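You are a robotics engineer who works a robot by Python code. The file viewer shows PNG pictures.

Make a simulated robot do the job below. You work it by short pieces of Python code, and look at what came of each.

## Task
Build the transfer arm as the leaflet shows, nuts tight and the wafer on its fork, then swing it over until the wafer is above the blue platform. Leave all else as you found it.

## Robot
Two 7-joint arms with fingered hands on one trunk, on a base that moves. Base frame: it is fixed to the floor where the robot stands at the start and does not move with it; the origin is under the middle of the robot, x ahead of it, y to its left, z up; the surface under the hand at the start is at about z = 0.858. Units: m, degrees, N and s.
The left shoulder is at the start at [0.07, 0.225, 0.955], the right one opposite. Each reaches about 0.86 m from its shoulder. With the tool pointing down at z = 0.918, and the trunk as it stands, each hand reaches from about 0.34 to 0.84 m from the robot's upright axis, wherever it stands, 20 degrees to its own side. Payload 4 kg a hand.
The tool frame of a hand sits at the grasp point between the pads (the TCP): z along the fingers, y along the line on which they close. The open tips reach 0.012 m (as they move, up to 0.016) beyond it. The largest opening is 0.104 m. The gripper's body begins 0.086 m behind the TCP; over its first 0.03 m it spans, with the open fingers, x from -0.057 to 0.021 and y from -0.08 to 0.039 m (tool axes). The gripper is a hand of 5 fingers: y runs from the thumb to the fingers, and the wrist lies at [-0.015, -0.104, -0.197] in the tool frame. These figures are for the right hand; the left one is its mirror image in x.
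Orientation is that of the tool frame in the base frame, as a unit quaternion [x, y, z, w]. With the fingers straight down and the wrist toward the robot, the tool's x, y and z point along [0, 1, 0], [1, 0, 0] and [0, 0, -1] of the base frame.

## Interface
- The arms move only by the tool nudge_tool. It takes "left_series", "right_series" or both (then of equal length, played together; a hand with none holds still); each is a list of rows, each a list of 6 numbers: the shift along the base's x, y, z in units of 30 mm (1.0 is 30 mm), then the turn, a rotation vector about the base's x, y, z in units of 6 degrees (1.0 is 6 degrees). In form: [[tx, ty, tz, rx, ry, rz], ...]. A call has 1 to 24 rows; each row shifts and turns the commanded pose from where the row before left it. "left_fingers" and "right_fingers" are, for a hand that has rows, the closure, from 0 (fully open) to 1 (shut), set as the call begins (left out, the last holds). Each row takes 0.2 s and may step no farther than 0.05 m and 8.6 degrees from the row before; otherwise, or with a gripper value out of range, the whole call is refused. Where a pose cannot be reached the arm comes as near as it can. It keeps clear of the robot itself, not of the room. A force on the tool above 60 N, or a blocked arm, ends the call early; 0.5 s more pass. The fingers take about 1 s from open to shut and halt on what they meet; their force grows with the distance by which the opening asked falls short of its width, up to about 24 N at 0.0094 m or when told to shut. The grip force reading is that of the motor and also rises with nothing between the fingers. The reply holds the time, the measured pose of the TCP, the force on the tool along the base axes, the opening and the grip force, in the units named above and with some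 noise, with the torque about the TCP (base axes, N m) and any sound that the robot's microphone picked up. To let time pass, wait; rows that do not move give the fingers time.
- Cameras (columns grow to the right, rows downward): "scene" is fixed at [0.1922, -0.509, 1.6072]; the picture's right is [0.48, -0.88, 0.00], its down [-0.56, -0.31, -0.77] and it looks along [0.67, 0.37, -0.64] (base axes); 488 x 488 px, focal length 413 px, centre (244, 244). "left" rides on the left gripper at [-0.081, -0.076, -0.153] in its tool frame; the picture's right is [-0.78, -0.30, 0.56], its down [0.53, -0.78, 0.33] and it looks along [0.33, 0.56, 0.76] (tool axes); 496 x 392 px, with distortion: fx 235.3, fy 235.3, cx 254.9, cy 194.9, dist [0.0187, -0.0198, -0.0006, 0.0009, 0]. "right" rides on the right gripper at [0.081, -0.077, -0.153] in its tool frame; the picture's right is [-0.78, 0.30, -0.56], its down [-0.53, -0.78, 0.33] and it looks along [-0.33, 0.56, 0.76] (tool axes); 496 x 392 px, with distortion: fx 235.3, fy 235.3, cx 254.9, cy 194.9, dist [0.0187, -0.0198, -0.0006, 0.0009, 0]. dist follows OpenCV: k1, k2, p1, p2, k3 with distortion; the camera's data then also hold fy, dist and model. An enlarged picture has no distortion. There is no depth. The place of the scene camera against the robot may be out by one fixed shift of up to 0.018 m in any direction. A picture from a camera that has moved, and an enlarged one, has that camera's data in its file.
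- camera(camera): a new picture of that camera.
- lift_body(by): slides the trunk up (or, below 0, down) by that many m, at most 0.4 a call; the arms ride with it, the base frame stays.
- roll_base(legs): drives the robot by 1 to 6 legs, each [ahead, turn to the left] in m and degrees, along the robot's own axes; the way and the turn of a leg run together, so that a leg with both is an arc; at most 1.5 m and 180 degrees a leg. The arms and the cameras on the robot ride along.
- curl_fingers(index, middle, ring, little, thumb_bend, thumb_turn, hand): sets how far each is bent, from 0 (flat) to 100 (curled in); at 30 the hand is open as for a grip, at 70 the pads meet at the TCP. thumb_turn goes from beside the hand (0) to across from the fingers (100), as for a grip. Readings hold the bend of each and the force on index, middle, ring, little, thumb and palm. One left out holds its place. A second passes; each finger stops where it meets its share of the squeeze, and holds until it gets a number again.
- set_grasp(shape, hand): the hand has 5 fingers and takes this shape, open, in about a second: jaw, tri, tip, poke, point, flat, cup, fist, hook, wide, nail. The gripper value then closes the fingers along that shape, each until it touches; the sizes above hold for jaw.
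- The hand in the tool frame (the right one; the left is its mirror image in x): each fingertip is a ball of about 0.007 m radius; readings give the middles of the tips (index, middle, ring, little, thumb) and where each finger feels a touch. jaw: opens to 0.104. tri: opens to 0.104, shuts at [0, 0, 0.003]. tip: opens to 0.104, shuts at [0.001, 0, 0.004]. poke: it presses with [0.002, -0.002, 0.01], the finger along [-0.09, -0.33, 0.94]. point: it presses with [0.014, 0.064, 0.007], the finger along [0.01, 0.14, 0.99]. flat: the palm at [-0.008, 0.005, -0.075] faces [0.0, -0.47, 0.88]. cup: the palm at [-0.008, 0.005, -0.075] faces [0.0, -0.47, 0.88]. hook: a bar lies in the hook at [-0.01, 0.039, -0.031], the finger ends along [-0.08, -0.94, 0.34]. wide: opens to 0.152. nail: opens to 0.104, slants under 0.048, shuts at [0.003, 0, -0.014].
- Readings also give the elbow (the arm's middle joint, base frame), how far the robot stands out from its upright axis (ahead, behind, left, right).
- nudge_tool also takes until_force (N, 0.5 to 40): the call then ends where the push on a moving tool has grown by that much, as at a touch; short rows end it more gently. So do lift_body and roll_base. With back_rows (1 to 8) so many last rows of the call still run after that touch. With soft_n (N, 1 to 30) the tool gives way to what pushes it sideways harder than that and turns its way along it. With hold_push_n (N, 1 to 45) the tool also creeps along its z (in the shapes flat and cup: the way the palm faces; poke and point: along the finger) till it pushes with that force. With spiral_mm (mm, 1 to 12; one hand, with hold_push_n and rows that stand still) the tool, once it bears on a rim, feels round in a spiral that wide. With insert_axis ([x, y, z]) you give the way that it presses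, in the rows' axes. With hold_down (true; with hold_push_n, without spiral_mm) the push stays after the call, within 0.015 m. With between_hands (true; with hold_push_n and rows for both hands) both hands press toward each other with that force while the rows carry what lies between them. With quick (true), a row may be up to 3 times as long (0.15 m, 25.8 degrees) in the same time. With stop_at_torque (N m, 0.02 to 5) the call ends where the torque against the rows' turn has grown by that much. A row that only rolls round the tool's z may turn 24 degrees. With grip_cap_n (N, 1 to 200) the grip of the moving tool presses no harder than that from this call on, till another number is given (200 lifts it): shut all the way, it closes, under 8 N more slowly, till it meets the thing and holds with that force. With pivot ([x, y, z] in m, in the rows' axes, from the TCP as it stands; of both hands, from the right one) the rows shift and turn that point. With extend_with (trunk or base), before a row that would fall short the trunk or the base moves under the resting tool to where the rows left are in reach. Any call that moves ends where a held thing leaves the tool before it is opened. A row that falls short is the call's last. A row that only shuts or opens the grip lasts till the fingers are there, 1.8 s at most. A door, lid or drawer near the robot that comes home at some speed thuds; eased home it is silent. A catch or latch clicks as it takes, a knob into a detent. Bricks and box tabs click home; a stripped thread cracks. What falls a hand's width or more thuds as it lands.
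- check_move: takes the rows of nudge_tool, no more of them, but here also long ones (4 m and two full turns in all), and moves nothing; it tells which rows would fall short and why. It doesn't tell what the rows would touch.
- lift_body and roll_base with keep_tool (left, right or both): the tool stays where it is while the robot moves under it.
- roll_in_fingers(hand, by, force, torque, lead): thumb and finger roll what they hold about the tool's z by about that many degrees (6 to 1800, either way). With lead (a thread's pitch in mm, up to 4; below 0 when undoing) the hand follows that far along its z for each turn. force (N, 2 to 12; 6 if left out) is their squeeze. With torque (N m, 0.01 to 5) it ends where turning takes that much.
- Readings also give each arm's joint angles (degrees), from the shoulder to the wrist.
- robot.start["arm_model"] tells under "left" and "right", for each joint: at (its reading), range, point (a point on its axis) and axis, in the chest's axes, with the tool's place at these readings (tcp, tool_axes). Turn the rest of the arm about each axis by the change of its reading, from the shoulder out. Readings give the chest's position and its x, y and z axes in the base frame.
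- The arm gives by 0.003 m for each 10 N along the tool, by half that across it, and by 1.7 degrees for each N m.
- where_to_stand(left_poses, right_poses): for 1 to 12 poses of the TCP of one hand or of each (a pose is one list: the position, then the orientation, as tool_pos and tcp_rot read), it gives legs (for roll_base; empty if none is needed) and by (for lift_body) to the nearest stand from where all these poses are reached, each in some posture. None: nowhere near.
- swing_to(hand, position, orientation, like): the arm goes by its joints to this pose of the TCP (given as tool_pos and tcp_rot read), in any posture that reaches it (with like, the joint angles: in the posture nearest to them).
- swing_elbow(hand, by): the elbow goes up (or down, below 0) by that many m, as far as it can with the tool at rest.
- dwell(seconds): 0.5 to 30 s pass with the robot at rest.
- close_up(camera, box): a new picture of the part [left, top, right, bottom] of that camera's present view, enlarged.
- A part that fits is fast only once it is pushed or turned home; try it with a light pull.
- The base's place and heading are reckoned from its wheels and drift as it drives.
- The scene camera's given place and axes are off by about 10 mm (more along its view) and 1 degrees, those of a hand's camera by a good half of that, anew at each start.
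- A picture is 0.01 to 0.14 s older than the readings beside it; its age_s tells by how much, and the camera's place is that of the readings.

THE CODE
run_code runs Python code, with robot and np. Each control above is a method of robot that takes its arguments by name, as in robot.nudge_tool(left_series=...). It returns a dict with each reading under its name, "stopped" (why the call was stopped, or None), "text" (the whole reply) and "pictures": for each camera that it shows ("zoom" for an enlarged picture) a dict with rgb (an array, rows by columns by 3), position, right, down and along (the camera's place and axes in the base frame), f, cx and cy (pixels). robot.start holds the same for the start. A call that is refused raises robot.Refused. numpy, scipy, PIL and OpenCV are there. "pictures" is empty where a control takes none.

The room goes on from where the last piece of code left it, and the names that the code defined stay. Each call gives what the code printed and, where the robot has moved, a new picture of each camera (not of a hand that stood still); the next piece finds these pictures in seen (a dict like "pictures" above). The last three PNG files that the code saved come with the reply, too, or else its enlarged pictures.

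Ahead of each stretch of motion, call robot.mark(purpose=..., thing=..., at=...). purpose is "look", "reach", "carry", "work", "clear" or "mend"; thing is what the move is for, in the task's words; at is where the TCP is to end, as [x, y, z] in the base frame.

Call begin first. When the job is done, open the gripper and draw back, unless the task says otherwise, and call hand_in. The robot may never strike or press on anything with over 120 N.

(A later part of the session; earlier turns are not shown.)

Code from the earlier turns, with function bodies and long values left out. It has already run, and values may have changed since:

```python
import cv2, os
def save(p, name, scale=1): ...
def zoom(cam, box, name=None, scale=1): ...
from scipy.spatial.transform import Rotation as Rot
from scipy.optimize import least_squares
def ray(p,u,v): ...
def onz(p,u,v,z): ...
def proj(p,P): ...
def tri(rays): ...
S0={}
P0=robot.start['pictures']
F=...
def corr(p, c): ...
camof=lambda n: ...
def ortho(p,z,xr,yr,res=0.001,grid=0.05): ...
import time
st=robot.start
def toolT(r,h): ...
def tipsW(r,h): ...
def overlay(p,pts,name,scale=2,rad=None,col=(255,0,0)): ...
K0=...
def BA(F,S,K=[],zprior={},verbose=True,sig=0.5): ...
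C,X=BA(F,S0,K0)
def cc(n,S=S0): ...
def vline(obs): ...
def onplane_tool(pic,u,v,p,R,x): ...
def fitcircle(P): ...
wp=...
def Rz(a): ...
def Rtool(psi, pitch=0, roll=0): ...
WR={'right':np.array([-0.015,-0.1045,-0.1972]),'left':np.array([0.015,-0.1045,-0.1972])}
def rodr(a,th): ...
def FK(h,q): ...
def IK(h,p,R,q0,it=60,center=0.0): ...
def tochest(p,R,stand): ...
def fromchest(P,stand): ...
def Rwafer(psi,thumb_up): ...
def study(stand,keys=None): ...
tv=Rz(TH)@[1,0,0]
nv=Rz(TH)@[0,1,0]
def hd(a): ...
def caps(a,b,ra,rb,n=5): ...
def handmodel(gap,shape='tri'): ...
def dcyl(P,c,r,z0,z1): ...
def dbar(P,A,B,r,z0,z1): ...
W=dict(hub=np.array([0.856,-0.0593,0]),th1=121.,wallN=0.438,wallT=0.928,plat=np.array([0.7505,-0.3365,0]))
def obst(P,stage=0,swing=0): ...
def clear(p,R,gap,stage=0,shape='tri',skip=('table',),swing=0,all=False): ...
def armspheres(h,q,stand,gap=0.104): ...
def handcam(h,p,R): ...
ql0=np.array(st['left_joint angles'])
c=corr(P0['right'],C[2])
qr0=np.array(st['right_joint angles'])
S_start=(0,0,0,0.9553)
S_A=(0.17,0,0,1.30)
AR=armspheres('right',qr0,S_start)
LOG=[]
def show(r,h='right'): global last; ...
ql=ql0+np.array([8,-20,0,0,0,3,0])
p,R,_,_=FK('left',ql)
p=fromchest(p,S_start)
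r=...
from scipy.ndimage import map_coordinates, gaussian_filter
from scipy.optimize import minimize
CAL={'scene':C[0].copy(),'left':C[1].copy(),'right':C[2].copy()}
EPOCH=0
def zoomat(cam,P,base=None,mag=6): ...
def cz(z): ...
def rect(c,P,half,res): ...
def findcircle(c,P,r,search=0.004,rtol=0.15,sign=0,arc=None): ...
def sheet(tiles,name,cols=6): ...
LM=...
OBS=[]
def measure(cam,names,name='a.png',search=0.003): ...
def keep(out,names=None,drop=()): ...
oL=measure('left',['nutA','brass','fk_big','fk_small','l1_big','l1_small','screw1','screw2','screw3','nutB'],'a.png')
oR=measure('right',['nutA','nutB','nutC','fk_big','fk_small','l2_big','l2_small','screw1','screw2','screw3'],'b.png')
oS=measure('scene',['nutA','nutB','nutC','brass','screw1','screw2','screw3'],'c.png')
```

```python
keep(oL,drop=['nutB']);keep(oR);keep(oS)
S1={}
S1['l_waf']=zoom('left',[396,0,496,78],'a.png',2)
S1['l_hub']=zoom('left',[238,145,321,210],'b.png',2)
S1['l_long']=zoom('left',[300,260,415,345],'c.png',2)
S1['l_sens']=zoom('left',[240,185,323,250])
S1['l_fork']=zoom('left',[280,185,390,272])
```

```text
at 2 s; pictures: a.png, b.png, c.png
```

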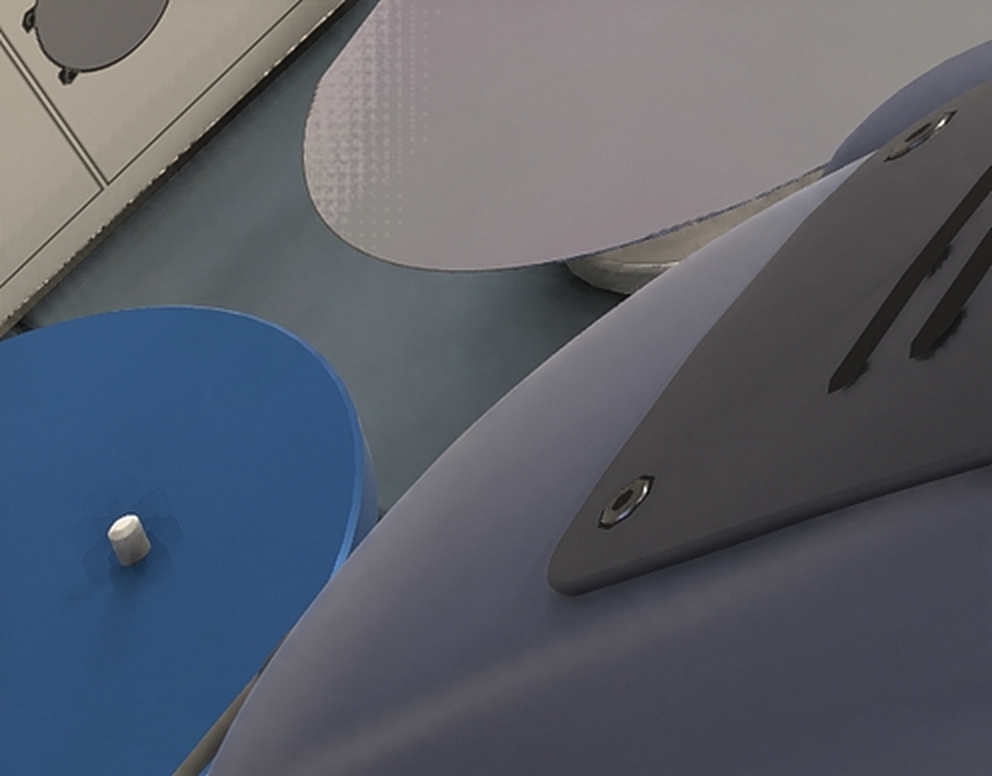

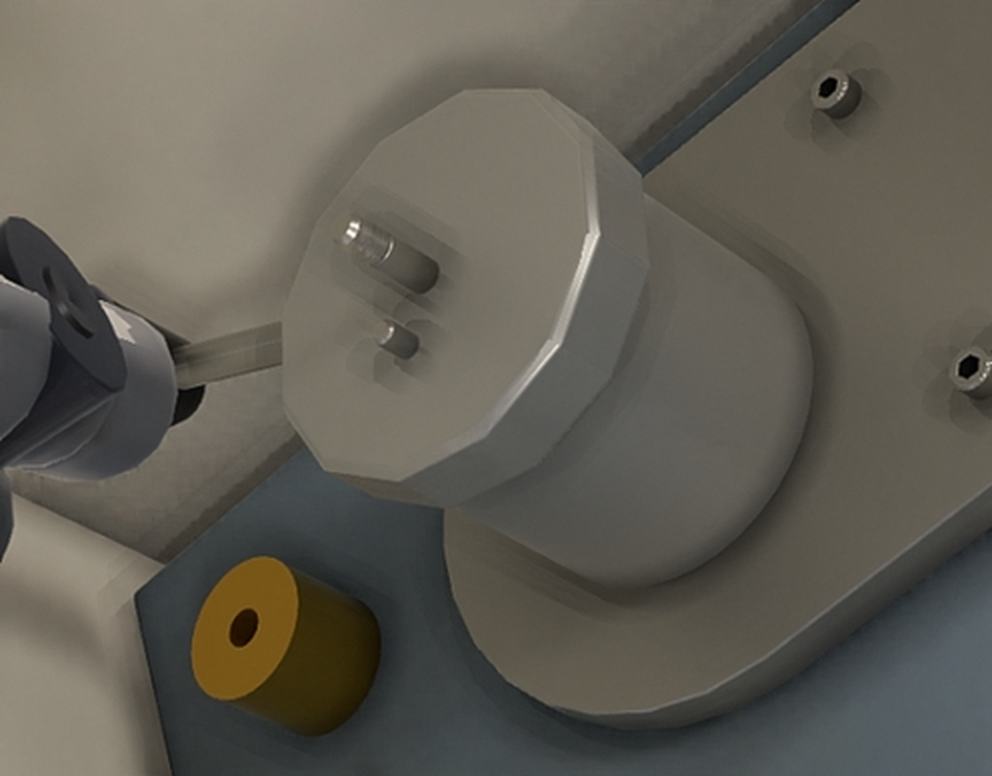

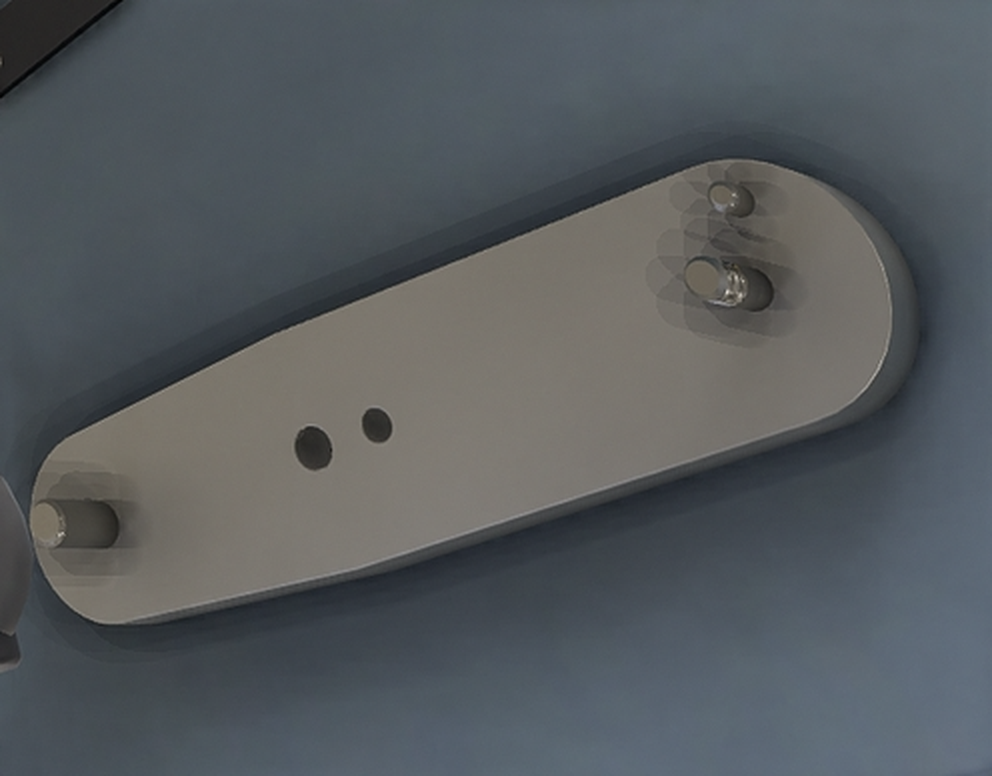

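```python
cl=corr(S1['l_waf'],CAL['left'])
print('flat corner',tri([ray(cl,320/2,85/2),ray(cc('s_waf'),455/2,183/2)]))
for zz in [0.90,0.905,0.91,0.915]:
    c0,r0,_=fitcircle(np.array([onz(cc('s_waf'),u/2,v/2,zz) for u,v in wp]))
    print(zz,c0,round(r0,4),[round(float(np.linalg.norm(onz(cl,u/2,v/2,zz)[:2]-c0)),4) for u,v in [(304,150),(330,228),(400,265),(470,270),(600,251),(720,210),(820,168)]])
print('stand base',[onz(cl,u/2,v/2,0.858) for u,v in [(568,268),(590,285),(625,294)]])
robot.mark(purpose='reach',thing='sensor in the corner',at=[0.659,-0.2155,1.065])
r=robot.lift_body(by=0.345,keep_tool='right');show(r)
print(r['chest position'],r['stands out'],r['left_tool_pos'],r['left_elbow'])
if r['stopped'] is None and r['chest position'][2]>1.25:
    r=robot.roll_base(legs=[[0.17,0]]);show(r);EPOCH=1
    print(r['robot x, y, heading'],r['chest position'],r['left_tool_pos'],r['left_contact_force'])
```

```text
flat corner (array([ 0.8058, -0.5156,  0.9093]), [0.0004538680740062108, 0.00045386807400626543])
0.9 [ 0.7438 -0.5415] 0.076 [0.0707, 0.0676, 0.066, 0.0654, 0.0661, 0.0669, 0.0688]
0.905 [ 0.74   -0.5413] 0.0755 [0.072, 0.0705, 0.0698, 0.0695, 0.07, 0.0704, 0.0718]
0.91 [ 0.7361 -0.541 ] 0.075 [0.0736, 0.0735, 0.0737, 0.0736, 0.074, 0.0739, 0.0748]
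0.915 [ 0.7322 -0.5407] 0.0744 [0.0754, 0.0767, 0.0775, 0.0777, 0.078, 0.0776, 0.078]
stand base [array([ 0.7609, -0.5118,  0.858 ]), array([ 0.7533, -0.5074,  0.858 ]), array([ 0.7445, -0.5049,  0.858 ])]
t 7.4 stopped None
  tool_pos [0.4876, -0.2161, 1.0622];  tcp_rot [0.708, 0.707, 0.0, 0.0];  contact_force [-0.6, 0.5, 0.4];  moment [-0.02, 0.01, 0.01];  finger_gap 0.1036;  grasp_force 0.1;  finger forces [0.0, 0.0, 0.0, 0.0, 0.0, 0.0];  joint angles [64.4, 60.2, -69.0, 127.9, 45.7, -80.5, 65.9];  elbow [0.2369, -0.5024, 1.2322];
[-0.0001, -0.0007, 1.3005] [0.583, 0.27, 0.308, 0.572] [0.5099, -0.047, 1.5457] [0.2816, 0.2177, 1.5594]
t 9.5 stopped None
  tool_pos [0.6586, -0.2183, 1.0636];  tcp_rot [0.709, 0.705, 0.0, -0.001];  contact_force [-0.7, 0.3, -0.4];  moment [0.01, 0.0, -0.03];  finger_gap 0.1036;  grasp_force 0.0;  finger forces [0.0, 0.0, 0.0, 0.1, 0.0, 0.0];  joint angles [64.5, 60.1, -68.9, 127.9, 45.8, -80.6, 65.9];  elbow [0.4045, -0.5032, 1.2287];
[0.1699, 0.0035, -0.1] [0.171, -0.0005, 1.2987] [0.6798, -0.0484, 1.5465] [0.4, 0.4, -0.6]
at 10 s; pictures: scene, right, left
```

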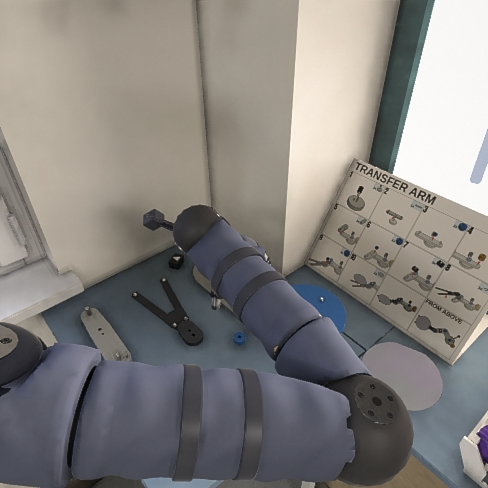

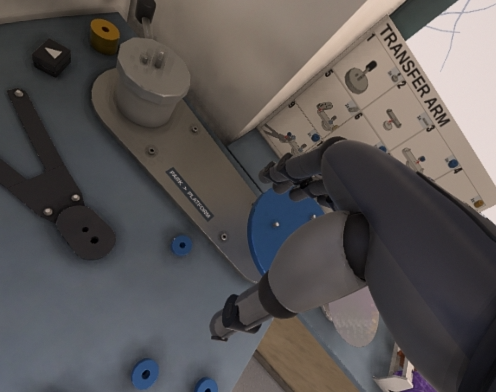

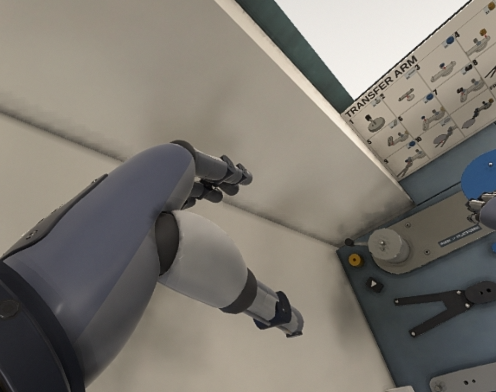

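```python
oR=measure('right',['nutA','nutB','nutC','brass','fk_big','fk_small','screw1','screw2','screw3'],'a.png',0.005)
oL=measure('left',['brass','fk_big','l1_big','l1_small','screw1','screw2'],'b.png',0.005)
oS=measure('scene',['nutA','fk_big','fk_small','l1_big','l1_small'],'c.png')
```

```text
nutA [ 0.6856 -0.2132  0.8769] d [-3.2 -0.4] r 4.31
nutB [ 0.5413 -0.2426  0.8774] d [-3.1 -0.4] r 4.33
nutC [ 0.5414 -0.3234  0.8771] d [-2.9 -0.4] r 4.16
brass [0.9159 0.0461 0.8902] d [-1.9  0.9] r 5.11
fk_big [ 0.6444 -0.1185  0.8712] d [-4.1 -0.2] r 3.79
fk_small [ 0.6508 -0.1037  0.8709] d [-4. -0.] r 2.88
screw1 [ 0.7875 -0.1079  0.8781] d [-2.7 -0.1] r 2.45
screw2 [ 0.8718 -0.1402  0.878 ] d [-2.4 -0.2] r 2.42
screw3 [ 0.7271 -0.2659  0.8768] d [-3.4 -1.3] r 2.44
brass [0.9144 0.0431 0.8902] d [-3.5 -2.2] r 5.01
fk_big [ 0.6443 -0.12    0.8712] d [-4.2 -1.7] r 3.62
l1_big [0.5561 0.0724 0.871 ] d [-3.9 -1.1] r 4.18
l1_small [0.5499 0.0576 0.871 ] d [-4.1 -0.9] r 3.24
screw1 [ 0.7868 -0.1098  0.8781] d [-3.4 -2.1] r 2.35
screw2 [ 0.8706 -0.1423  0.878 ] d [-3.6 -2.3] r 2.33
nutA [ 0.6887 -0.2128  0.8769] d [-0.1 -0. ] r 4.14
fk_big [ 0.6483 -0.1179  0.8712] d [-0.2  0.4] r 4.12
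fk_small [ 0.6546 -0.1029  0.8709] d [-0.2  0.7] r 3.13
l1_big [0.5611 0.0773 0.871 ] d [1.1 3.8] r 4.23
l1_small [0.5549 0.0624 0.871 ] d [0.9 3.9] r 3.24
at 10 s; pictures: a.png, b.png, c.png
```

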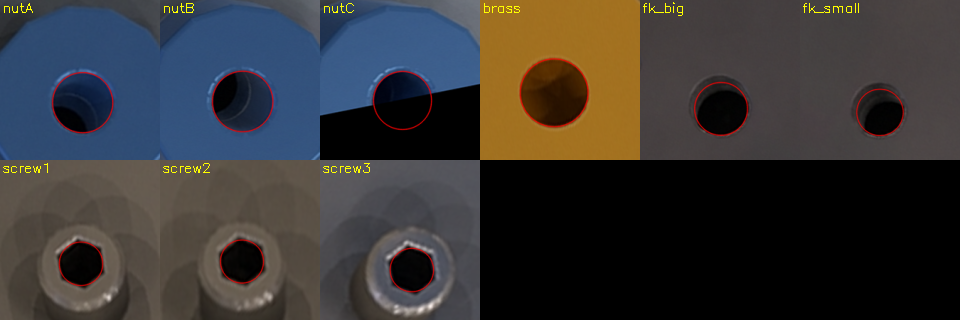

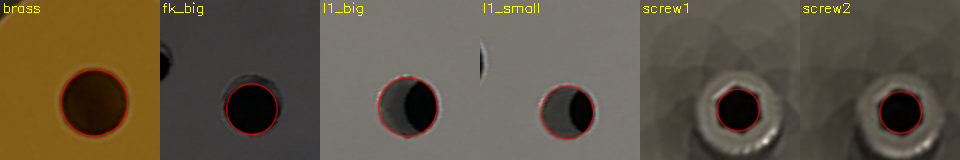

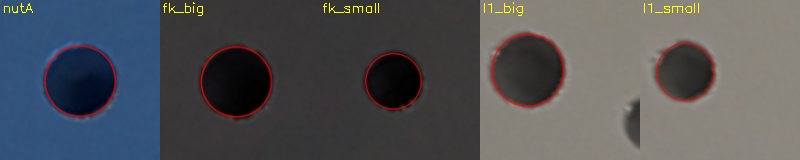

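```python
keep(oR,drop=['nutC','fk_big','fk_small']);keep(oL,drop=['fk_big']);keep(oS,drop=['nutA'])
def meta(z,cam,ep,t):
    d={k:v for k,v in z.items() if k!='rgb'};d.update(cam=cam,epoch=ep,t=t);return d
CN={'s':'scene','l':'left','r':'right'}
for k,obs in F.items():
    if k in('nutA','nutB','nutC','brass','fk_big','fk_small','screw1','screw2','screw3'):
        obs=[o for o in obs if o[0][0]!='s']
    for n,u,v in obs: OBS.append((k,dict(meta(S0[n],CN[n[0]],0,0.0),sig=0.7),np.array([u/2,v/2])))
KOBS=[(meta(S0[n],CN[n[0]],0,0.0),np.array([u/2,v/2]),P) for n,u,v,P in K0]
zH=zoomat('right',[0.853,-0.055,0.965]);save(zH,'a.png',2)
zS=zoomat('right',[0.83,0.058,0.875]);save(zS,'b.png',2)
zW=zoom('right',[300,270,430,372],'c.png',2)
```

```text
at 10 s; pictures: a.png, b.png, c.png
```

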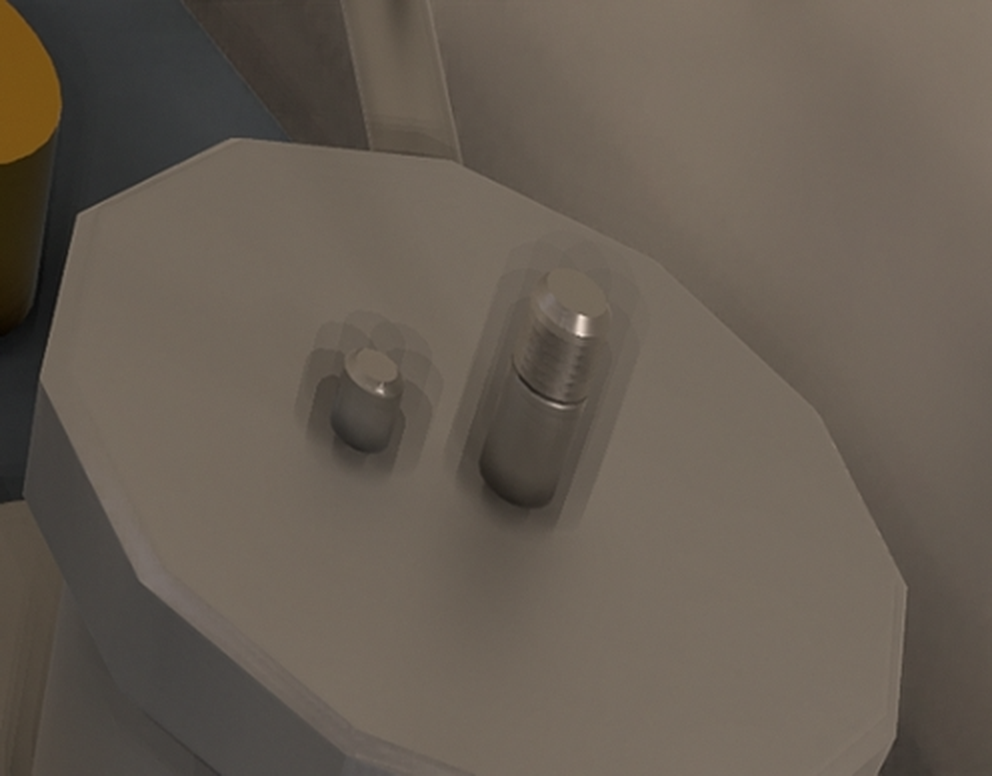

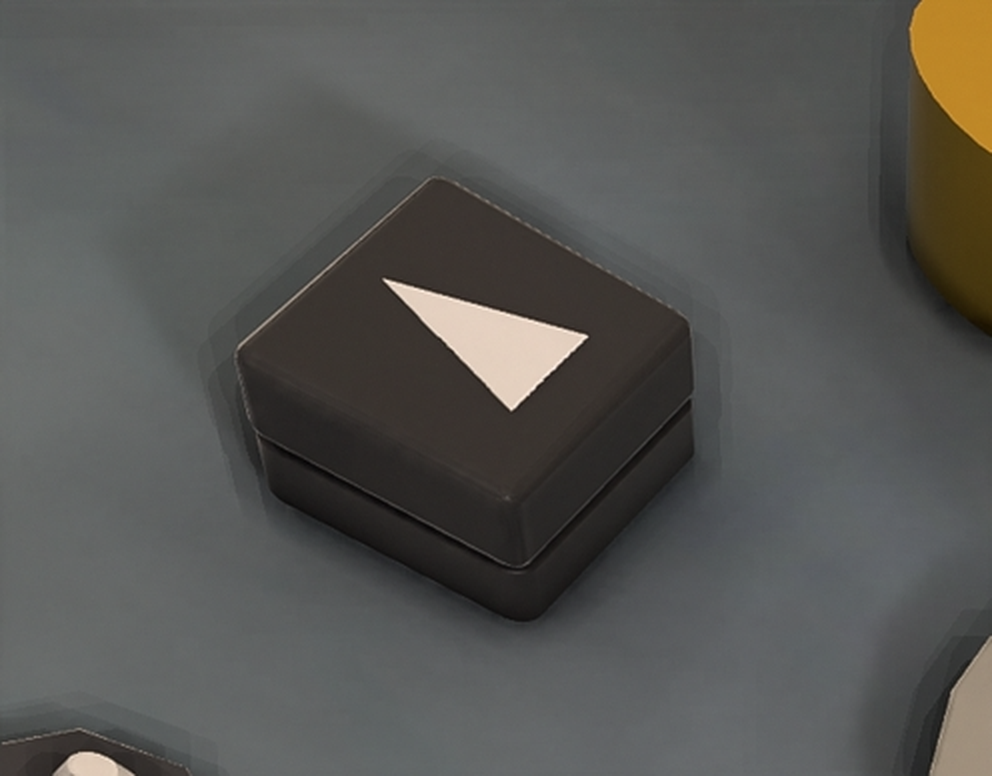

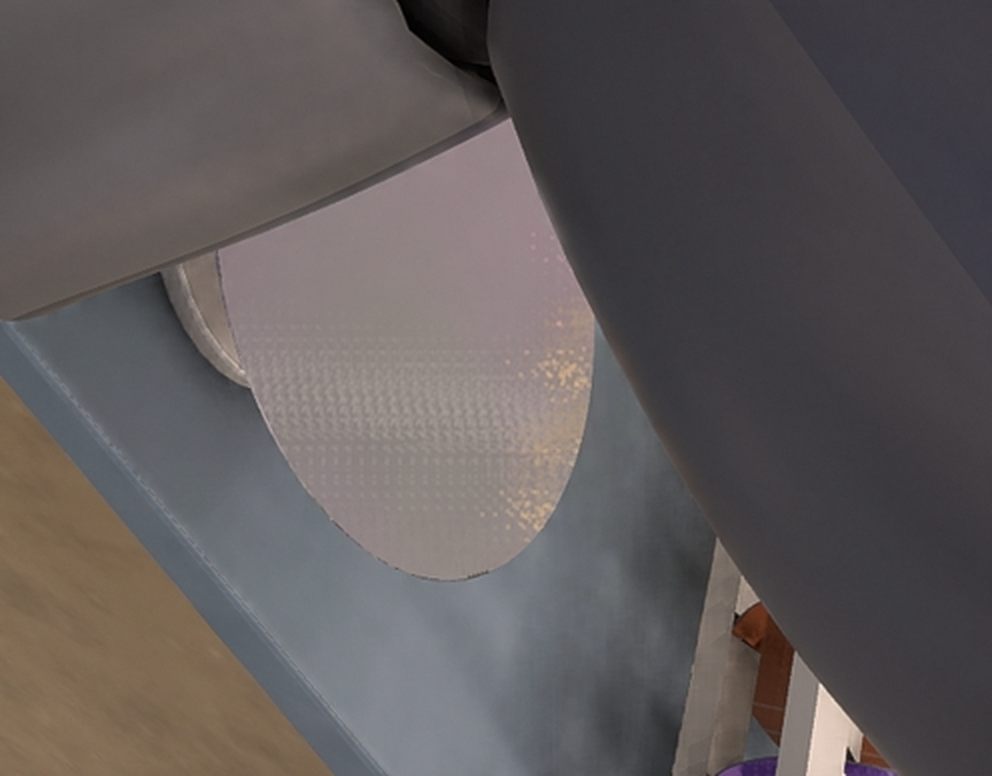

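```python
def add(k,z,u,v,sig=0.6):
    d={kk:vv for kk,vv in z.items() if kk!='rgb'};d['sig']=sig;OBS.append((k,d,np.array([u/2,v/2])))
OBS[:]=[o for o in OBS if o[0] not in('stud_base',) and not(o[0]=='stud_top' and o[1]['cam']=='right')]
add('stud_top',zH,576,292);add('pin_top',zH,376,367);add('stud_base',zH,519,478);add('pin_base',zH,361,429)
add('tri_tip',zS,383,278);add('tri_a',zS,589,336);add('tri_b',zS,511,411)
mh=meta(S1['l_hub'],'left',0,1.6)
add('stud_top',mh,349,232);add('pin_top',mh,384,334);add('stud_base',mh,424,276);add('pin_base',mh,406,345);add('tcorner',mh,135,595)
ml=meta(S1['l_long'],'left',0,1.6)
add('long_stud',ml,701,278);add('long_pin',ml,721,196);add('long_peg',ml,46,523)
add('long_peg',meta(S0['l_parts'],'left',0,0.0),293,627);add('l1_big',meta(S0['l_parts'],'left',0,0.0),480,624);add('l1_small',meta(S0['l_parts'],'left',0,0.0),533,622)
add('stud_base',meta(S0['s_col'],'scene',0,0.0),567,440,1.0)
from scipy.sparse import lil_matrix
def rig(z,e):
    q=dict(z);Q=Rz(np.degrees(e[2]));q['position']=Q@z['position']+[e[0],e[1],0]
    for k in('right','down','along'): q[k]=Q@z[k]
    return q
XW={}
def BA2(world=None,verbose=True,names=None):
    global XW,EP
    world=EPOCH if world is None else world
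    cnt={}
    for k,z,uv in OBS: cnt.setdefault(k,set()).add((z['cam'],z['t'] if z['cam']!='scene' else 0))
    obs=[o for o in OBS if len(cnt[o[0]])>=2]
    keys=sorted({o[0] for o in obs});ki={k:i for i,k in enumerate(keys)}
    shots=sorted({(z['cam'],z['t']) for _,z,_ in obs if z['cam']!='scene'}|{(z['cam'],z['t']) for z,_,_ in KOBS if z['cam']!='scene'});si={s:i for i,s in enumerate(shots)}
    eps=sorted({z['epoch'] for _,z,_ in obs if z['cam']!='scene'}|{0}); eps=[e for e in eps if e!=world];ei={e:i for i,e in enumerate(eps)}
    cams=['scene','left','right']
    X0=np.array([XW[k] if k in XW else tri([ray(cz(z),*uv) for kk,z,uv in obs if kk==k])[0] for k in keys])
    x0=np.r_[np.concatenate([CAL[c] for c in cams]),np.zeros(6*len(shots)+3*len(eps)),X0.ravel()]
    sg=np.array([[.014,.014,.018]+[np.radians(.8)]*3,[.005,.005,.009]+[np.radians(.5)]*3,[.005,.005,.009]+[np.radians(.5)]*3]).ravel()
    ss=np.tile([.0004]*3+[np.radians(.09)]*3,len(shots));se=np.tile([.005,.005,np.radians(.7)],len(eps))
    n1=18+6*len(shots);n2=n1+3*len(eps)
    def frame(z,x,cache):
        key=(z['cam'],z['t'] if z['cam']!='scene' else 0)
        if key not in cache:
            c=x[6*cams.index(z['cam']):][:6]
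            if z['cam']!='scene': c=c+x[18+6*si[key]:][:6]
            q=corr(z,c)
            if z['cam']!='scene' and z['epoch']!=world: q=rig(q,x[n1+3*ei[z['epoch']]:][:3])
            cache[key]={k:q[k] for k in('position','right','down','along')}
        return dict(z,**cache[key])
    def res(x):
        cache={};r=[x[:18]/sg,x[18:n1]/ss,x[n1:n2]/se];Xs=x[n2:].reshape(-1,3)
        for k,z,uv in obs: r.append((proj(frame(z,x,cache),Xs[ki[k]])-uv)/z.get('sig',0.4))
        for z,uv,P in KOBS:
            if z['epoch']!=world: e=x[n1+3*ei[z['epoch']]:][:3];P=Rz(np.degrees(e[2]))@P+[e[0],e[1],0]
            o,d=ray(frame(z,x,cache),*uv);r.append(np.cross(d,P-o)/0.0015)
        return np.concatenate(r)
    s=least_squares(res,x0,loss='soft_l1',x_scale=0.002,max_nfev=25)
    x=s.x
    for i,c in enumerate(cams): CAL[c]=x[6*i:6*i+6].copy()
    XW.update(dict(zip(keys,x[n2:].reshape(-1,3))));EP={e:x[n1+3*ei[e]:][:3] for e in eps}
    cov=np.linalg.inv(s.jac.T@s.jac);sd=np.sqrt(np.diag(cov))
    if verbose:
        for i,c in enumerate(cams): print(c,np.round(CAL[c][:3]*1000,1),np.round(np.degrees(CAL[c][3:]),2),'+-',np.round(sd[6*i:6*i+3]*1000,1),np.round(np.degrees(sd[6*i+3:6*i+6]),2))
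        print(EP)
        rr=s.fun[n2:n2+2*len(obs)].reshape(-1,2)
        for k in keys:
            if names is None or k in names: print('%-10s'%k,XW[k],np.round(sd[n2+3*ki[k]:][:3]*1000,1),[round(float(np.linalg.norm(rr[i])),1) for i,o in enumerate(obs) if o[0]==k])
    for k in LM:
        if k in XW: LM[k]=(XW[k].copy(),LM[k][1])
t0=time.time();BA2();print(time.time()-t0)
```

```text
scene [-4.9  3.4  5.2] [ 0.81 -0.42  0.37] +- [2.8 2.3 1.6] [0.17 0.17 0.15]
left [-4.4  3.1  6.9] [0.11 0.19 0.35] +- [1.  1.  1.1] [0.16 0.14 0.14]
right [ 0.7  2.3 12.7] [-0.25  0.32  0.01] +- [0.8 0.8 1.1] [0.16 0.17 0.16]
{0: array([-0.0032, -0.    , -0.0001])}
brass      [0.9149 0.0443 0.8917] [1.3 1.3 1.9] [0.3, 0.3, 0.2, 0.2, 0.6, 0.9]
fk_baseL   [ 0.6522 -0.0604  0.8695] [1.3 1.1 1.7] [0.1, 0.1]
fk_baseR   [ 0.6806 -0.0723  0.8688] [1.4 1.1 1.8] [0.9, 0.7]
fk_big     [ 0.6452 -0.1188  0.8724] [1.2 1.  1.4] [0.4, 0.3, 0.1, 0.9, 0.4]
fk_small   [ 0.6513 -0.104   0.8724] [1.2 1.  1.4] [0.2, 0.2, 0.3, 0.7, 0.3]
fk_tipL    [0.6847 0.0832 0.8693] [1.5 1.2 1.9] [0.6, 0.3]
fk_tipR    [0.7602 0.0519 0.8692] [1.4 1.2 1.8] [1.5, 0.9, 0.6, 0.9]
knobtop    [0.9326 0.0031 0.9659] [1.5 1.2 1.8] [0.0, 0.0]
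l1_big     [0.5567 0.073  0.8754] [1.4 1.2 1.4] [0.3, 0.2, 0.1, 0.8]
l1_small   [0.5505 0.0583 0.8754] [1.4 1.2 1.4] [0.1, 0.1, 0.3, 0.8]
long_peg   [0.5788 0.1264 0.8972] [1.4 1.2 1.8] [0.2, 0.4]
long_pin   [ 0.53   -0.0298  0.8849] [1.3 1.2 1.4] [1.3, 0.6, 0.2]
long_stud  [ 0.5182 -0.019   0.8994] [1.3 1.2 1.4] [1.3, 1.0, 2.1]
nutA       [ 0.6856 -0.2133  0.8779] [1.2 1.  1.4] [0.7, 0.1, 0.1, 0.4, 0.8, 0.2]
nutB       [ 0.5419 -0.2426  0.8772] [1.3 1.2 1.3] [0.1, 0.1, 0.1, 0.1]
nutC       [ 0.5415 -0.3232  0.8775] [1.4 1.2 1.4] [0.0, 0.0, 0.0]
pin_base   [ 0.8433 -0.047   0.9578] [1.6 1.1 1.9] [0.5, 2.3]
pin_top    [ 0.8451 -0.0462  0.9641] [1.3 1.  1.6] [1.0, 0.7, 0.7, 2.0, 2.1]
platpin    [ 0.7398 -0.2924  0.9732] [1.5 1.  1.6] [0.1, 0.0]
screw1     [ 0.7871 -0.1086  0.8796] [1.2 1.  1.6] [0.4, 0.7, 0.2, 0.8, 0.3, 0.5, 0.5, 0.6]
screw2     [ 0.8707 -0.141   0.8799] [1.3 1.1 1.7] [0.3, 0.4, 0.3, 0.1, 0.4, 1.0, 1.3, 0.3]
screw3     [ 0.7264 -0.2653  0.8795] [1.3 1.1 1.5] [0.2, 0.1, 0.2, 0.2, 1.6]
sill_rev   [0.6079 0.2319 0.9321] [1.9 1.9 2.9] [1.6, 1.0]
sill_wall  [0.6326 0.2198 0.9312] [2.1 1.9 3.1] [1.7, 1.2]
stud_base  [ 0.8531 -0.06    0.9571] [1.5 1.1 1.8] [0.5, 1.2, 0.5]
stud_top   [ 0.852  -0.0601  0.9826] [1.5 1.1 1.6] [3.1, 1.5, 5.2, 6.4]
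tcorner    [0.9993 0.0733 0.8615] [2.  1.6 2.4] [0.3, 0.9, 0.6]
tri_a      [0.8377 0.0538 0.8842] [1.4 1.2 1.9] [0.2, 0.5, 0.6, 0.1]
tri_b      [0.8227 0.052  0.883 ] [1.4 1.2 1.9] [0.9, 0.8, 0.8, 0.1]
tri_tip    [0.8281 0.07   0.8831] [1.4 1.2 1.9] [0.5, 0.1, 0.6, 0.1]
21.859032154083252
at 10 s; pictures: none, as the robot has not moved
```

```python
OBS[:]=[o for o in OBS if not(o[0] in('stud_top','pin_top') and o[1]['epoch']==0 and o[1]['t']==0)]
cs_=np.array([onz(cz(zS),u/2,v/2,0.8825) for u,v in [(434,174),(697,323),(512,503),(232,353)]])
print(cs_,cs_.mean(0),np.linalg.norm(cs_-np.roll(cs_,1,0),axis=1),[np.degrees(np.arctan2(*(cs_[i]-cs_[j])[[1,0]])) for i,j in[(0,3),(1,2),(0,1),(3,2)]])
print([onz(cz(zS),u/2,v/2,0.8825) for u,v in [(383,278),(589,336),(511,411)]])
W.update(hub=np.array([0.8525,-0.060,0]),wallN=0.436,wallT=0.925,plat=np.array([0.747,-0.337,0]))
from scipy.spatial.transform import Slerp
from scipy.interpolate import CubicSpline, PchipInterpolator
def cur(h='right'): return toolT(last,h)
def mkpath(wps,start=None,vmax=0.036,wmax=7.5,rad=0.03,ease=True,nmin=2,h='right'):
    # wps: list of (p,R); rounded polyline, eased timing
    p0,R0=start if start is not None else cur(h)
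    Ps=[np.array(p0,float)]+[np.array(w[0],float) for w in wps];Rs=[R0]+[w[1] for w in wps]
    L=[max(np.linalg.norm(Ps[i+1]-Ps[i])/vmax,np.degrees(Rot.from_matrix(Rs[i+1]@Rs[i].T).magnitude())/wmax,1e-3) for i in range(len(wps))]
    s=np.r_[0,np.cumsum(L)];sl=Slerp(s,Rot.from_matrix(np.array(Rs)));Ps=np.array(Ps)
    lin=lambda u:np.array([np.interp(u,s,Ps[:,k]) for k in range(3)])
    def pos(u):
        for i in range(1,len(s)-1):
            a=min(L[i-1]*0.5,rad/(np.linalg.norm(Ps[i]-Ps[i-1])/L[i-1]+1e-9));b=min(L[i]*0.5,rad/(np.linalg.norm(Ps[i+1]-Ps[i])/L[i]+1e-9))
            if s[i]-a<u<s[i]+b:
                w=(u-s[i]+a)/(a+b);return (1-w)**2*lin(s[i]-a)+2*w*(1-w)*Ps[i]+w*w*lin(s[i]+b)
        return lin(u)
    n=max(nmin,int(np.ceil(s[-1]+(1.2 if ease else 0))))
    wt=np.ones(n)
    if ease and n>=3: wt[0]=0.5;wt[-1]=0.35;wt[-2]=min(wt[-2],0.85)
    while wt.sum()<s[-1]: wt=np.insert(wt,1,1.0)
    us=np.cumsum(wt)/wt.sum()*s[-1];us[-1]=s[-1]
    poses=[(pos(u),sl(min(u,s[-1])).as_matrix()) for u in us]
    rows=[];pp,RR_=p0,R0
    for p,R in poses:
        rows.append(np.r_[(p-pp)/0.03,np.degrees(Rot.from_matrix(R@RR_.T).as_rotvec())/6].round(5).tolist());pp,RR_=p,R
    return rows,poses
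def pathclear(poses,gap,stage=0,shape='tri',skip=('table',),swing=0):
    o=[clear(p,R,gap,stage,shape,skip,swing) for p,R in poses];i=int(np.argmin([a[0] for a in o]));return round(o[i][0],4),o[i][1],i,len(o)
def chk(rows):
    r=robot.check_move(right_series=rows);return r['text']
def go(wps,fingers=None,start=None,pk={},**kw):
    rows,poses=mkpath(wps,start,**pk)
    for i in range(0,len(rows),24):
        a=dict(right_series=rows[i:i+24],**kw)
        if fingers is not None: a['right_fingers']=float(fingers)
        r=robot.nudge_tool(**a);show(r)
        if r['stopped']: break
    p,R=cur();print('  err mm',np.round((p-poses[-1][0])*1000,1),'deg',np.round(np.degrees(Rot.from_matrix(R@poses[-1][1].T).as_rotvec()),2))
    return r
pS=cs_.mean(0)
for psi,pit,rol in [(7,0,0),(7,0,-5),(7,0,-10),(7,0,-15)]:
    print(psi,pit,rol,clear(np.array([pS[0],pS[1],0.873]),Rtool(psi,pit,rol),0.055,0,all=True))
robot.mark(purpose='reach',thing='sensor in the corner',at=[pS[0],pS[1],0.873])
r=robot.set_grasp(shape='tri',hand='right');show(r);print(r['right_fingertips'],r['right_bend'])
```

```text
[[0.8462 0.078  0.8825]
 [0.8509 0.0507 0.8825]
 [0.8124 0.045  0.8825]
 [0.8081 0.0718 0.8825]] [0.8294 0.0614 0.8825] [0.0386 0.0276 0.039  0.0271] [np.float64(9.222259718555454), np.float64(8.421499911164423), np.float64(99.87123856143162), np.float64(99.17654343166319)]
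[array([0.8289, 0.0711, 0.8825]), array([0.8394, 0.0555, 0.8825]), array([0.8234, 0.053 , 0.8825])]
7 0 0 {'wall': 0.013, 'plate': 0.03, 'hub': 0.02, 'knob': 0.032}
7 0 -5 {'wall': 0.026, 'plate': 0.027, 'hub': 0.012, 'knob': 0.032}
7 0 -10 {'wall': 0.039, 'plate': 0.025, 'hub': 0.004, 'knob': 0.028}
7 0 -15 {'plate': 0.023, 'hub': -0.005, 'stud': 0.037, 'knob': 0.023}
t 10.4 stopped None
  tool_pos [0.6565, -0.2193, 1.0626];  tcp_rot [0.709, 0.705, 0.0, 0.0];  contact_force [-0.7, -0.1, 0.0];  moment [0.0, 0.0, 0.0];  finger_gap 0.1019;  grasp_force 0.1;  finger forces [0.1, 0.0, 0.1, 0.0, 0.1, 0.0];  joint angles [64.5, 60.1, -68.9, 128.0, 45.8, -80.6, 65.9];  elbow [0.4009, -0.5011, 1.2315];
[[0.009, 0.0582, 0.0024], [-0.0088, 0.0593, 0.0046], [-0.0253, -0.0076, -0.0517], [-0.0365, -0.0097, -0.0568], [-0.0002, -0.0603, 0.0021]] [31.0, 30.0, 92.0, 93.0, 30.0, 97.0]
at 10 s; pictures: scene
```

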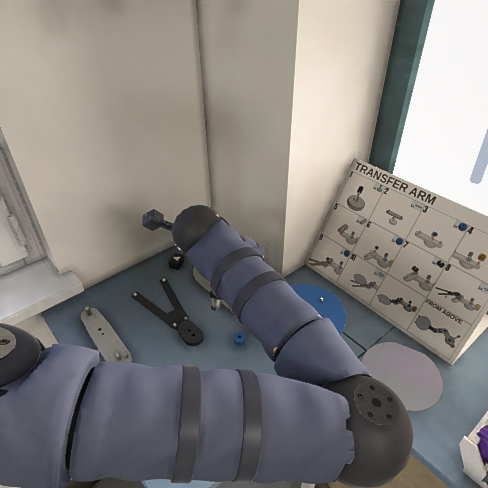

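```python
def handmodel(gap,shape='tri'):
    g=gap/2+0.007;k=(g-0.007)/0.052;L=[]
    xs={'tri':[0.009,-0.009],'tip':[0.002],'jaw':[0.006,-0.011,-0.028,-0.043]}[shape]
    for i,xm in enumerate([0.010,-0.010,-0.029,-0.046]):
        mcp=[xm,0.032 if i<3 else 0.025,-0.077 if i<3 else -0.083]
        if i<len(xs):
            zt=[0.004,0.004,0,-0.015][i];pip=[xs[i],0.031+0.018*k,-0.030+(zt-0.004)];tip=[xs[i],g,zt]
        else:
            pip=[xm+0.002,0.018,-0.033 if i<3 else -0.042];tip=[[0,-0.009,-0.025,-0.037][i],-0.008,-0.052]
        L+= [caps(mcp,pip,0.012,0.011),caps(pip,tip,0.010,0.0075)]
    L+=[caps([0,-0.017,-0.09],[0,-0.02-0.022*k,-0.046],0.017,0.012),caps([0,-0.02-0.022*k,-0.046],[0,-g,0.002],0.011,0.008)]
    for x in [0.004,-0.018,-0.04]:
        L.append(caps([x,0.022,-0.084],[x*0.7-0.004,-0.045,-0.135],0.018,0.027))
    L.append(caps([-0.015,-0.055,-0.135],[-0.015,-0.1045,-0.197],0.036,0.04))
    L.append(np.array([[0.084,-0.082,-0.160,0.025]]));L.append(caps([0.085,-0.09,-0.17],[0.01,-0.085,-0.17],0.012,0.012))
    return np.concatenate(L)
W['th1']=120.
pB=np.array([0.9145,0.0443,0.882]);sh=np.array([0.24,-0.225,1.30])
for stage in [0,2]:
    out=[]
    for psi in range(0,100,5):
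        for pit in range(-10,21,5):
            for rol in range(-20,41,5):
                R=Rtool(psi,pit,rol)
                c,k=clear(pB,R,0.052,stage,'tri');out.append((c,k,psi,pit,rol,np.linalg.norm(pB+R@WR['right']-sh)))
    out.sort(key=lambda a:-a[0])
    print('stage',stage)
    for o in out[:8]: print(np.round(o[0],4),o[1:5],round(o[5],3))
RS=Rtool(9,0,-2);pSg=np.array([0.8285,0.061,0.877])
wps=[([0.76,-0.03,1.03],Rtool(6,0,-1)),(pSg+[-0.012,0.0,0.075],RS)]
rows,poses=mkpath(wps);print(pathclear(poses,0.056),chk(rows))
rows2,poses2=mkpath(wps+[(pSg,RS)]);print(pathclear(poses2,0.056),chk(rows2))
```

```text
stage 0
0.0147 ('knob', 95, 0, 25) 0.676
0.0143 ('hub', 95, -10, 40) 0.643
0.0142 ('hub', 95, -5, 35) 0.652
0.0138 ('wall', 95, -5, 30) 0.663
0.0131 ('wall', 95, -10, 35) 0.653
0.0131 ('wall', 90, 0, 25) 0.669
0.0127 ('wall', 90, -5, 35) 0.647
0.0126 ('wall', 95, -5, 25) 0.676
stage 2
0.0126 ('wall', 95, -5, 25) 0.676
0.0121 ('wall', 90, 0, 20) 0.682
0.0111 ('knob', 95, 0, 20) 0.689
0.0108 ('wall', 95, -5, 20) 0.689
0.0108 ('wall', 85, 0, 20) 0.675
0.0107 ('wall', 90, -5, 25) 0.67
0.0102 ('knob', 90, 0, 15) 0.696
0.01 ('wall', 85, 0, 15) 0.688
(0.0291, 'wall', 11, 12) every row is in reach
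right fingertips at the last pose, as now bent (base frame): [[0.873, 0.08, 0.95], [0.877, 0.062, 0.948], [0.815, 0.034, 1.003], [0.814, 0.022, 1.008], [0.758, 0.052, 0.951]]
(0.0184, 'hub', 13, 14) every row is in reach
right fingertips at the last pose, as now bent (base frame): [[0.885, 0.08, 0.875], [0.889, 0.062, 0.873], [0.827, 0.034, 0.928], [0.826, 0.022, 0.933], [0.77, 0.052, 0.876]]
at 10 s; pictures: scene
```

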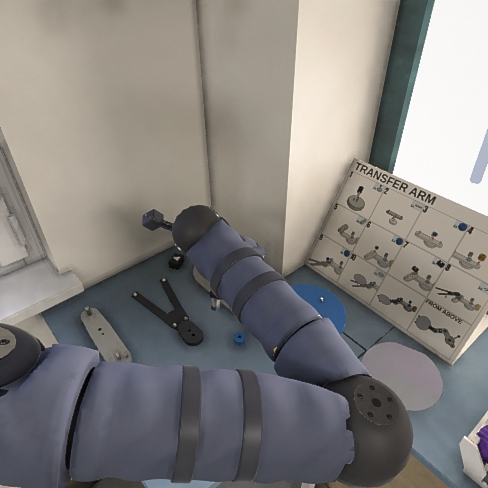

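```python
r=go(wps,fingers=0.46);print(r['right_fingertips'])
oR=measure('right',['brass','screw1','screw2','fk_small','fk_big'],'a.png',0.004)
zS2=zoomat('right',[0.829,0.061,0.878],mag=4);save(zS2,'b.png',2)
```

```text
t 13.3 stopped None
  tool_pos [0.8168, 0.0635, 0.954];  tcp_rot [0.649, 0.76, 0.012, -0.014];  contact_force [-0.1, -0.7, -0.1];  moment [0.02, -0.04, -0.01];  finger_gap 0.0559;  grasp_force 0.0;  finger forces [0.0, 0.0, 0.0, 0.0, 0.0, 0.1];  joint angles [65.5, 4.0, -77.6, 65.1, 34.4, -64.4, 57.2];  elbow [0.5437, -0.2323, 1.1692];
  > right joints allow a turn about the tool's z of: [50.0, -80.0]
  err mm [0.3 2.5 2. ] deg [0.11 0.01 0.01]
[[0.0092, 0.036, 0.0043], [-0.0083, 0.036, 0.0035], [-0.0249, -0.0076, -0.0555], [-0.0359, -0.0078, -0.0623], [0.0, -0.0362, 0.0031]]
brass [0.9134 0.0456 0.8917] d [-1.5  1.4] r 3.96
screw1 [ 0.7879 -0.1062  0.8796] d [0.7 2.4] r 2.47
screw2 [ 0.8745 -0.1424  0.8799] d [ 3.8 -1.4] r 2.11
at 13 s; pictures: scene, right, a.png, b.png
```

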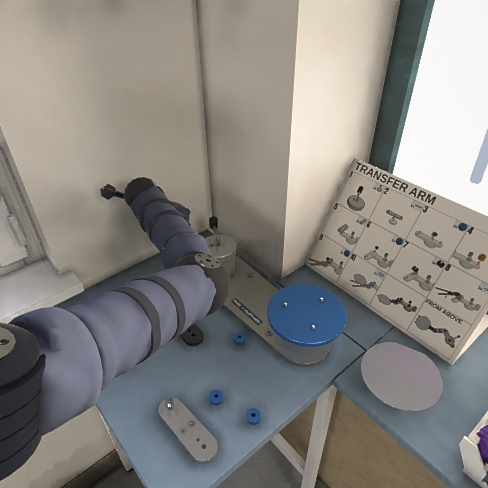

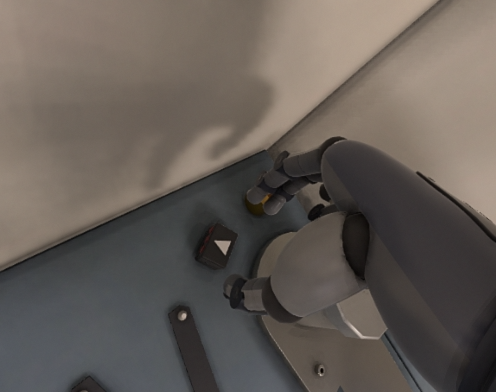

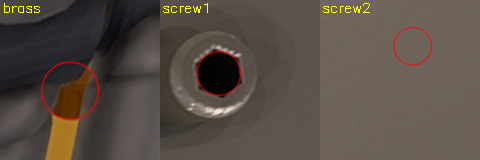

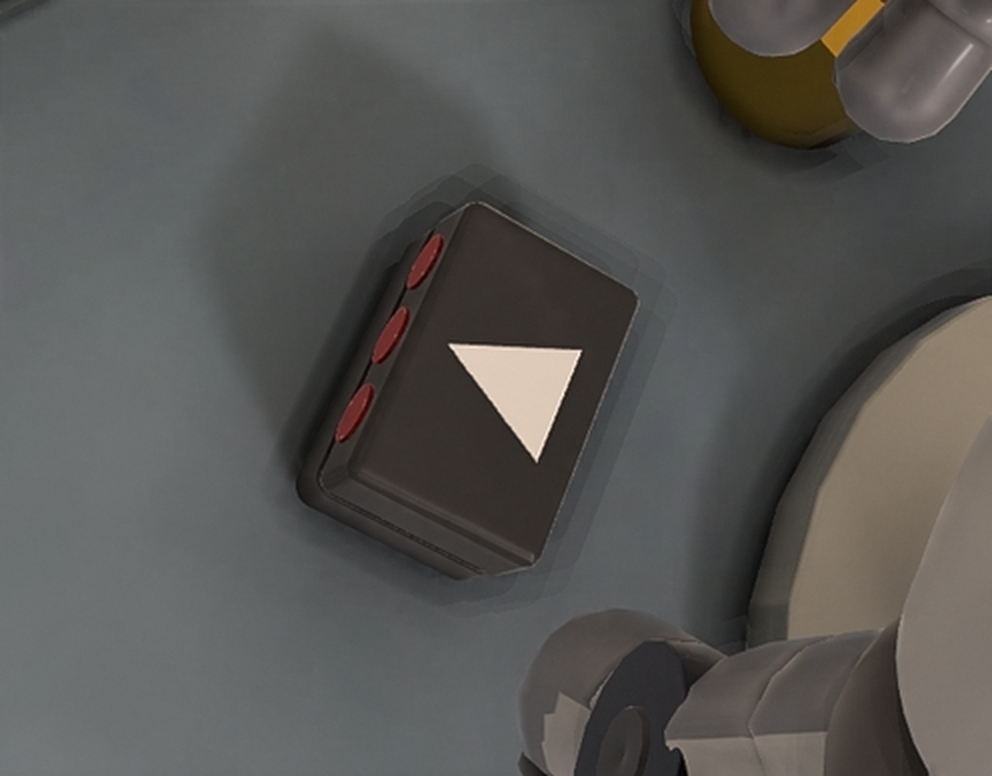

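```python
for r_ in [st]+LOG:
    ch=np.array(r_['chest position']);A=np.array(r_['chest axes']).T
    out=[]
    for h in('left','right'):
        p,R,_,_=FK(h,r_[h+'_joint angles']);out.append(np.round((np.array(r_[h+'_tool_pos'])-p)*1000,1))
    print(r_['time_s'],r_['left_tool_pos'],r_['right_tool_pos'],r_['chest position'],r_['robot x, y, heading'],out,r_['chest axes'][0])
print([onz(cz(zS2),u/2,v/2,0.883) for u,v in [(448,344),(582,350),(537,462)]])
print(seen['left'].keys() if 'left' in seen else None, seen.keys())
c1=robot.camera(camera='right');print(c1.keys());print(c1['pictures']['right']['position'],handcam('right',*cur())['position'])
```

```text
0.0 [0.5874, 0.1473, 1.1603] [0.4888, -0.2155, 1.0647] [-0.0004, -0.0001, 0.9553] [-0.0008, 0.0005, 0.1] [array([ -0. ,  -0.8, 955. ]), array([  0.2,   0.7, 956.3])] [1.0, 0.0, -0.0002]
1.6 [0.5105, -0.0469, 1.2015] [0.4892, -0.2155, 1.0645] [-0.0003, -0.0001, 0.9548] [-0.0008, 0.0005, 0.1] [array([  0.9,  -0.5, 953.9]), array([  0.6,   0.2, 955.3])] [1.0, 0.0001, -0.0004]
7.4 [0.5099, -0.047, 1.5457] [0.4876, -0.2161, 1.0622] [-0.0001, -0.0007, 1.3005] [-0.0008, 0.0005, 0.1] [array([   1. ,   -0.3, 1299.5]), array([  -1.5,    0.4, 1300.1])] [1.0, 0.0, 0.0]
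9.5 [0.6798, -0.0484, 1.5465] [0.6586, -0.2183, 1.0636] [0.171, -0.0005, 1.2987] [0.1699, 0.0035, -0.1] [array([ 170.2,   -2.4, 1299.6]), array([ 169.2,   -2.5, 1300.3])] [1.0, -0.0034, -0.0005]
10.4 [0.6782, -0.05, 1.5468] [0.6565, -0.2193, 1.0626] [0.1688, -0.0011, 1.3008] [0.1698, 0.0035, -0.1] [array([ 168.6,   -4. , 1299.9]), array([ 167.5,   -4. , 1299.2])] [1.0, -0.0035, -0.0001]
13.3 [0.6783, -0.0501, 1.5468] [0.8168, 0.0635, 0.954] [0.1689, -0.001, 1.3006] [0.1698, 0.0035, -0.1] [array([ 168.7,   -3.5, 1300. ]), array([ 168.5,   -2.2, 1299.2])] [1.0, -0.0035, -0.0001]
[array([0.8284, 0.0704, 0.883 ]), array([0.8389, 0.0549, 0.883 ]), array([0.8232, 0.0525, 0.883 ])]
dict_keys(['position', 'right', 'down', 'along', 'f', 'cx', 'cy', 'fy', 'dist', 'model', 'age_s', 'rgb']) dict_keys(['scene', 'right', 'left'])
dict_keys(['stopped', 'text', 'taken', 'pictures'])
[0.7306 0.1254 1.111 ] [0.7296 0.1255 1.1096]
at 13 s; pictures: none, as the robot has not moved
```

```python
def camT(c): 
    M=np.stack([c['right'],c['down'],c['along']],1);U,_,Vt=np.linalg.svd(M);return np.array(c['position']),U@Vt
MOUNT=[]
def addmount(r):
    if 'right' in r.get('pictures',{}):
        p,R=toolT(r,'right');cp,cR=camT(r['pictures']['right']);MOUNT.append((R.T@(cp-p),R.T@cR))
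addmount(st);addmount(last);print(last['pictures'].keys())
for m in MOUNT: print(m[0],m[1].ravel())
print(c1['taken'],c1['text'],last['pictures']['right']['position'] if 'right' in last['pictures'] else None,seen['right']['position'])
```

```text
dict_keys([])
[ 0.0806 -0.0764 -0.1527] [-0.7769 -0.5346 -0.3325  0.2959 -0.7763  0.5566 -0.5557  0.3341  0.7613]
 taken None [0.7306 0.1254 1.111 ]
at 13 s; pictures: none, as the robot has not moved
```

```python
for k,(u,v) in zip(['tri_tip','tri_a','tri_b'],[(448,344),(582,350),(537,462)]): add(k,zS2,u,v)
keep(oR,['screw1'])
MP,MR=np.array([0.0808,-0.0765,-0.1528]),MOUNT[0][1]
def now():
    cp,cR=camT(robot.camera(camera='right')['pictures']['right']);R=cR@MR.T
    p=cp-R@MP;p2,R2=cur()
    if np.linalg.norm(p-p2)<0.0007:
        return (p+p2)/2,Slerp([0,1],Rot.from_matrix([R,R2]))(0.5).as_matrix()
    return p,R
print(now(),cur())
pSg=np.array([0.8289,0.0608,0.877])
r=go([(pSg+[0,0,0.035],RS),(pSg,RS)],start=now(),pk=dict(vmax=0.022))
if not r['stopped']:
    r=robot.nudge_tool(right_series=[[0]*6],right_fingers=1.0,grip_cap_n=10);show(r);print(r['right_fingertips'])
```

```text
(array([0.8179, 0.0632, 0.9553]), array([[-0.1586,  0.9873, -0.0072],
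       [ 0.9867,  0.1588,  0.035 ],
       [ 0.0357, -0.0015, -0.9994]])) (array([0.8168, 0.0635, 0.954 ]), array([[-0.1565,  0.9877, -0.0057],
       [ 0.987 ,  0.1566,  0.0364],
       [ 0.0369,  0.0001, -0.9993]]))
t 14.7 stopped None
  tool_pos [0.8288, 0.0591, 0.873];  tcp_rot [0.649, 0.76, 0.012, -0.014];  contact_force [-0.3, 0.2, -0.1];  moment [-0.02, 0.01, 0.05];  finger_gap 0.0559;  grasp_force 0.1;  finger forces [0.0, 0.0, 0.0, 0.0, 0.1, 0.0];  joint angles [60.1, -0.6, -79.9, 50.3, 31.5, -52.0, 55.3];  elbow [0.526, -0.2046, 1.1377];
  > right joints allow a turn about the tool's z of: [40.0, -50.0]
  err mm [-0.1 -1.7 -4. ] deg [0.11 0.01 0.01]
t 16.0 stopped None
  tool_pos [0.8289, 0.0586, 0.8731];  tcp_rot [0.65, 0.76, 0.012, -0.014];  contact_force [0.0, -0.4, -1.2];  moment [0.03, 0.02, -0.01];  finger_gap 0.0361;  grasp_force 10.0;  finger forces [3.3, 3.5, 0.1, 0.0, 6.9, 0.1];  joint angles [60.1, -0.6, -79.9, 50.4, 31.4, -52.0, 55.4];  elbow [0.526, -0.2046, 1.1377];
  > right joints allow a turn about the tool's z of: [40.0, -50.0]
[[0.0091, 0.024, 0.0043], [-0.009, 0.0239, 0.0043], [-0.0245, -0.0073, -0.057], [-0.0365, -0.0073, -0.0639], [-0.0003, -0.0269, 0.0029]]
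at 16 s; pictures: scene, right
```

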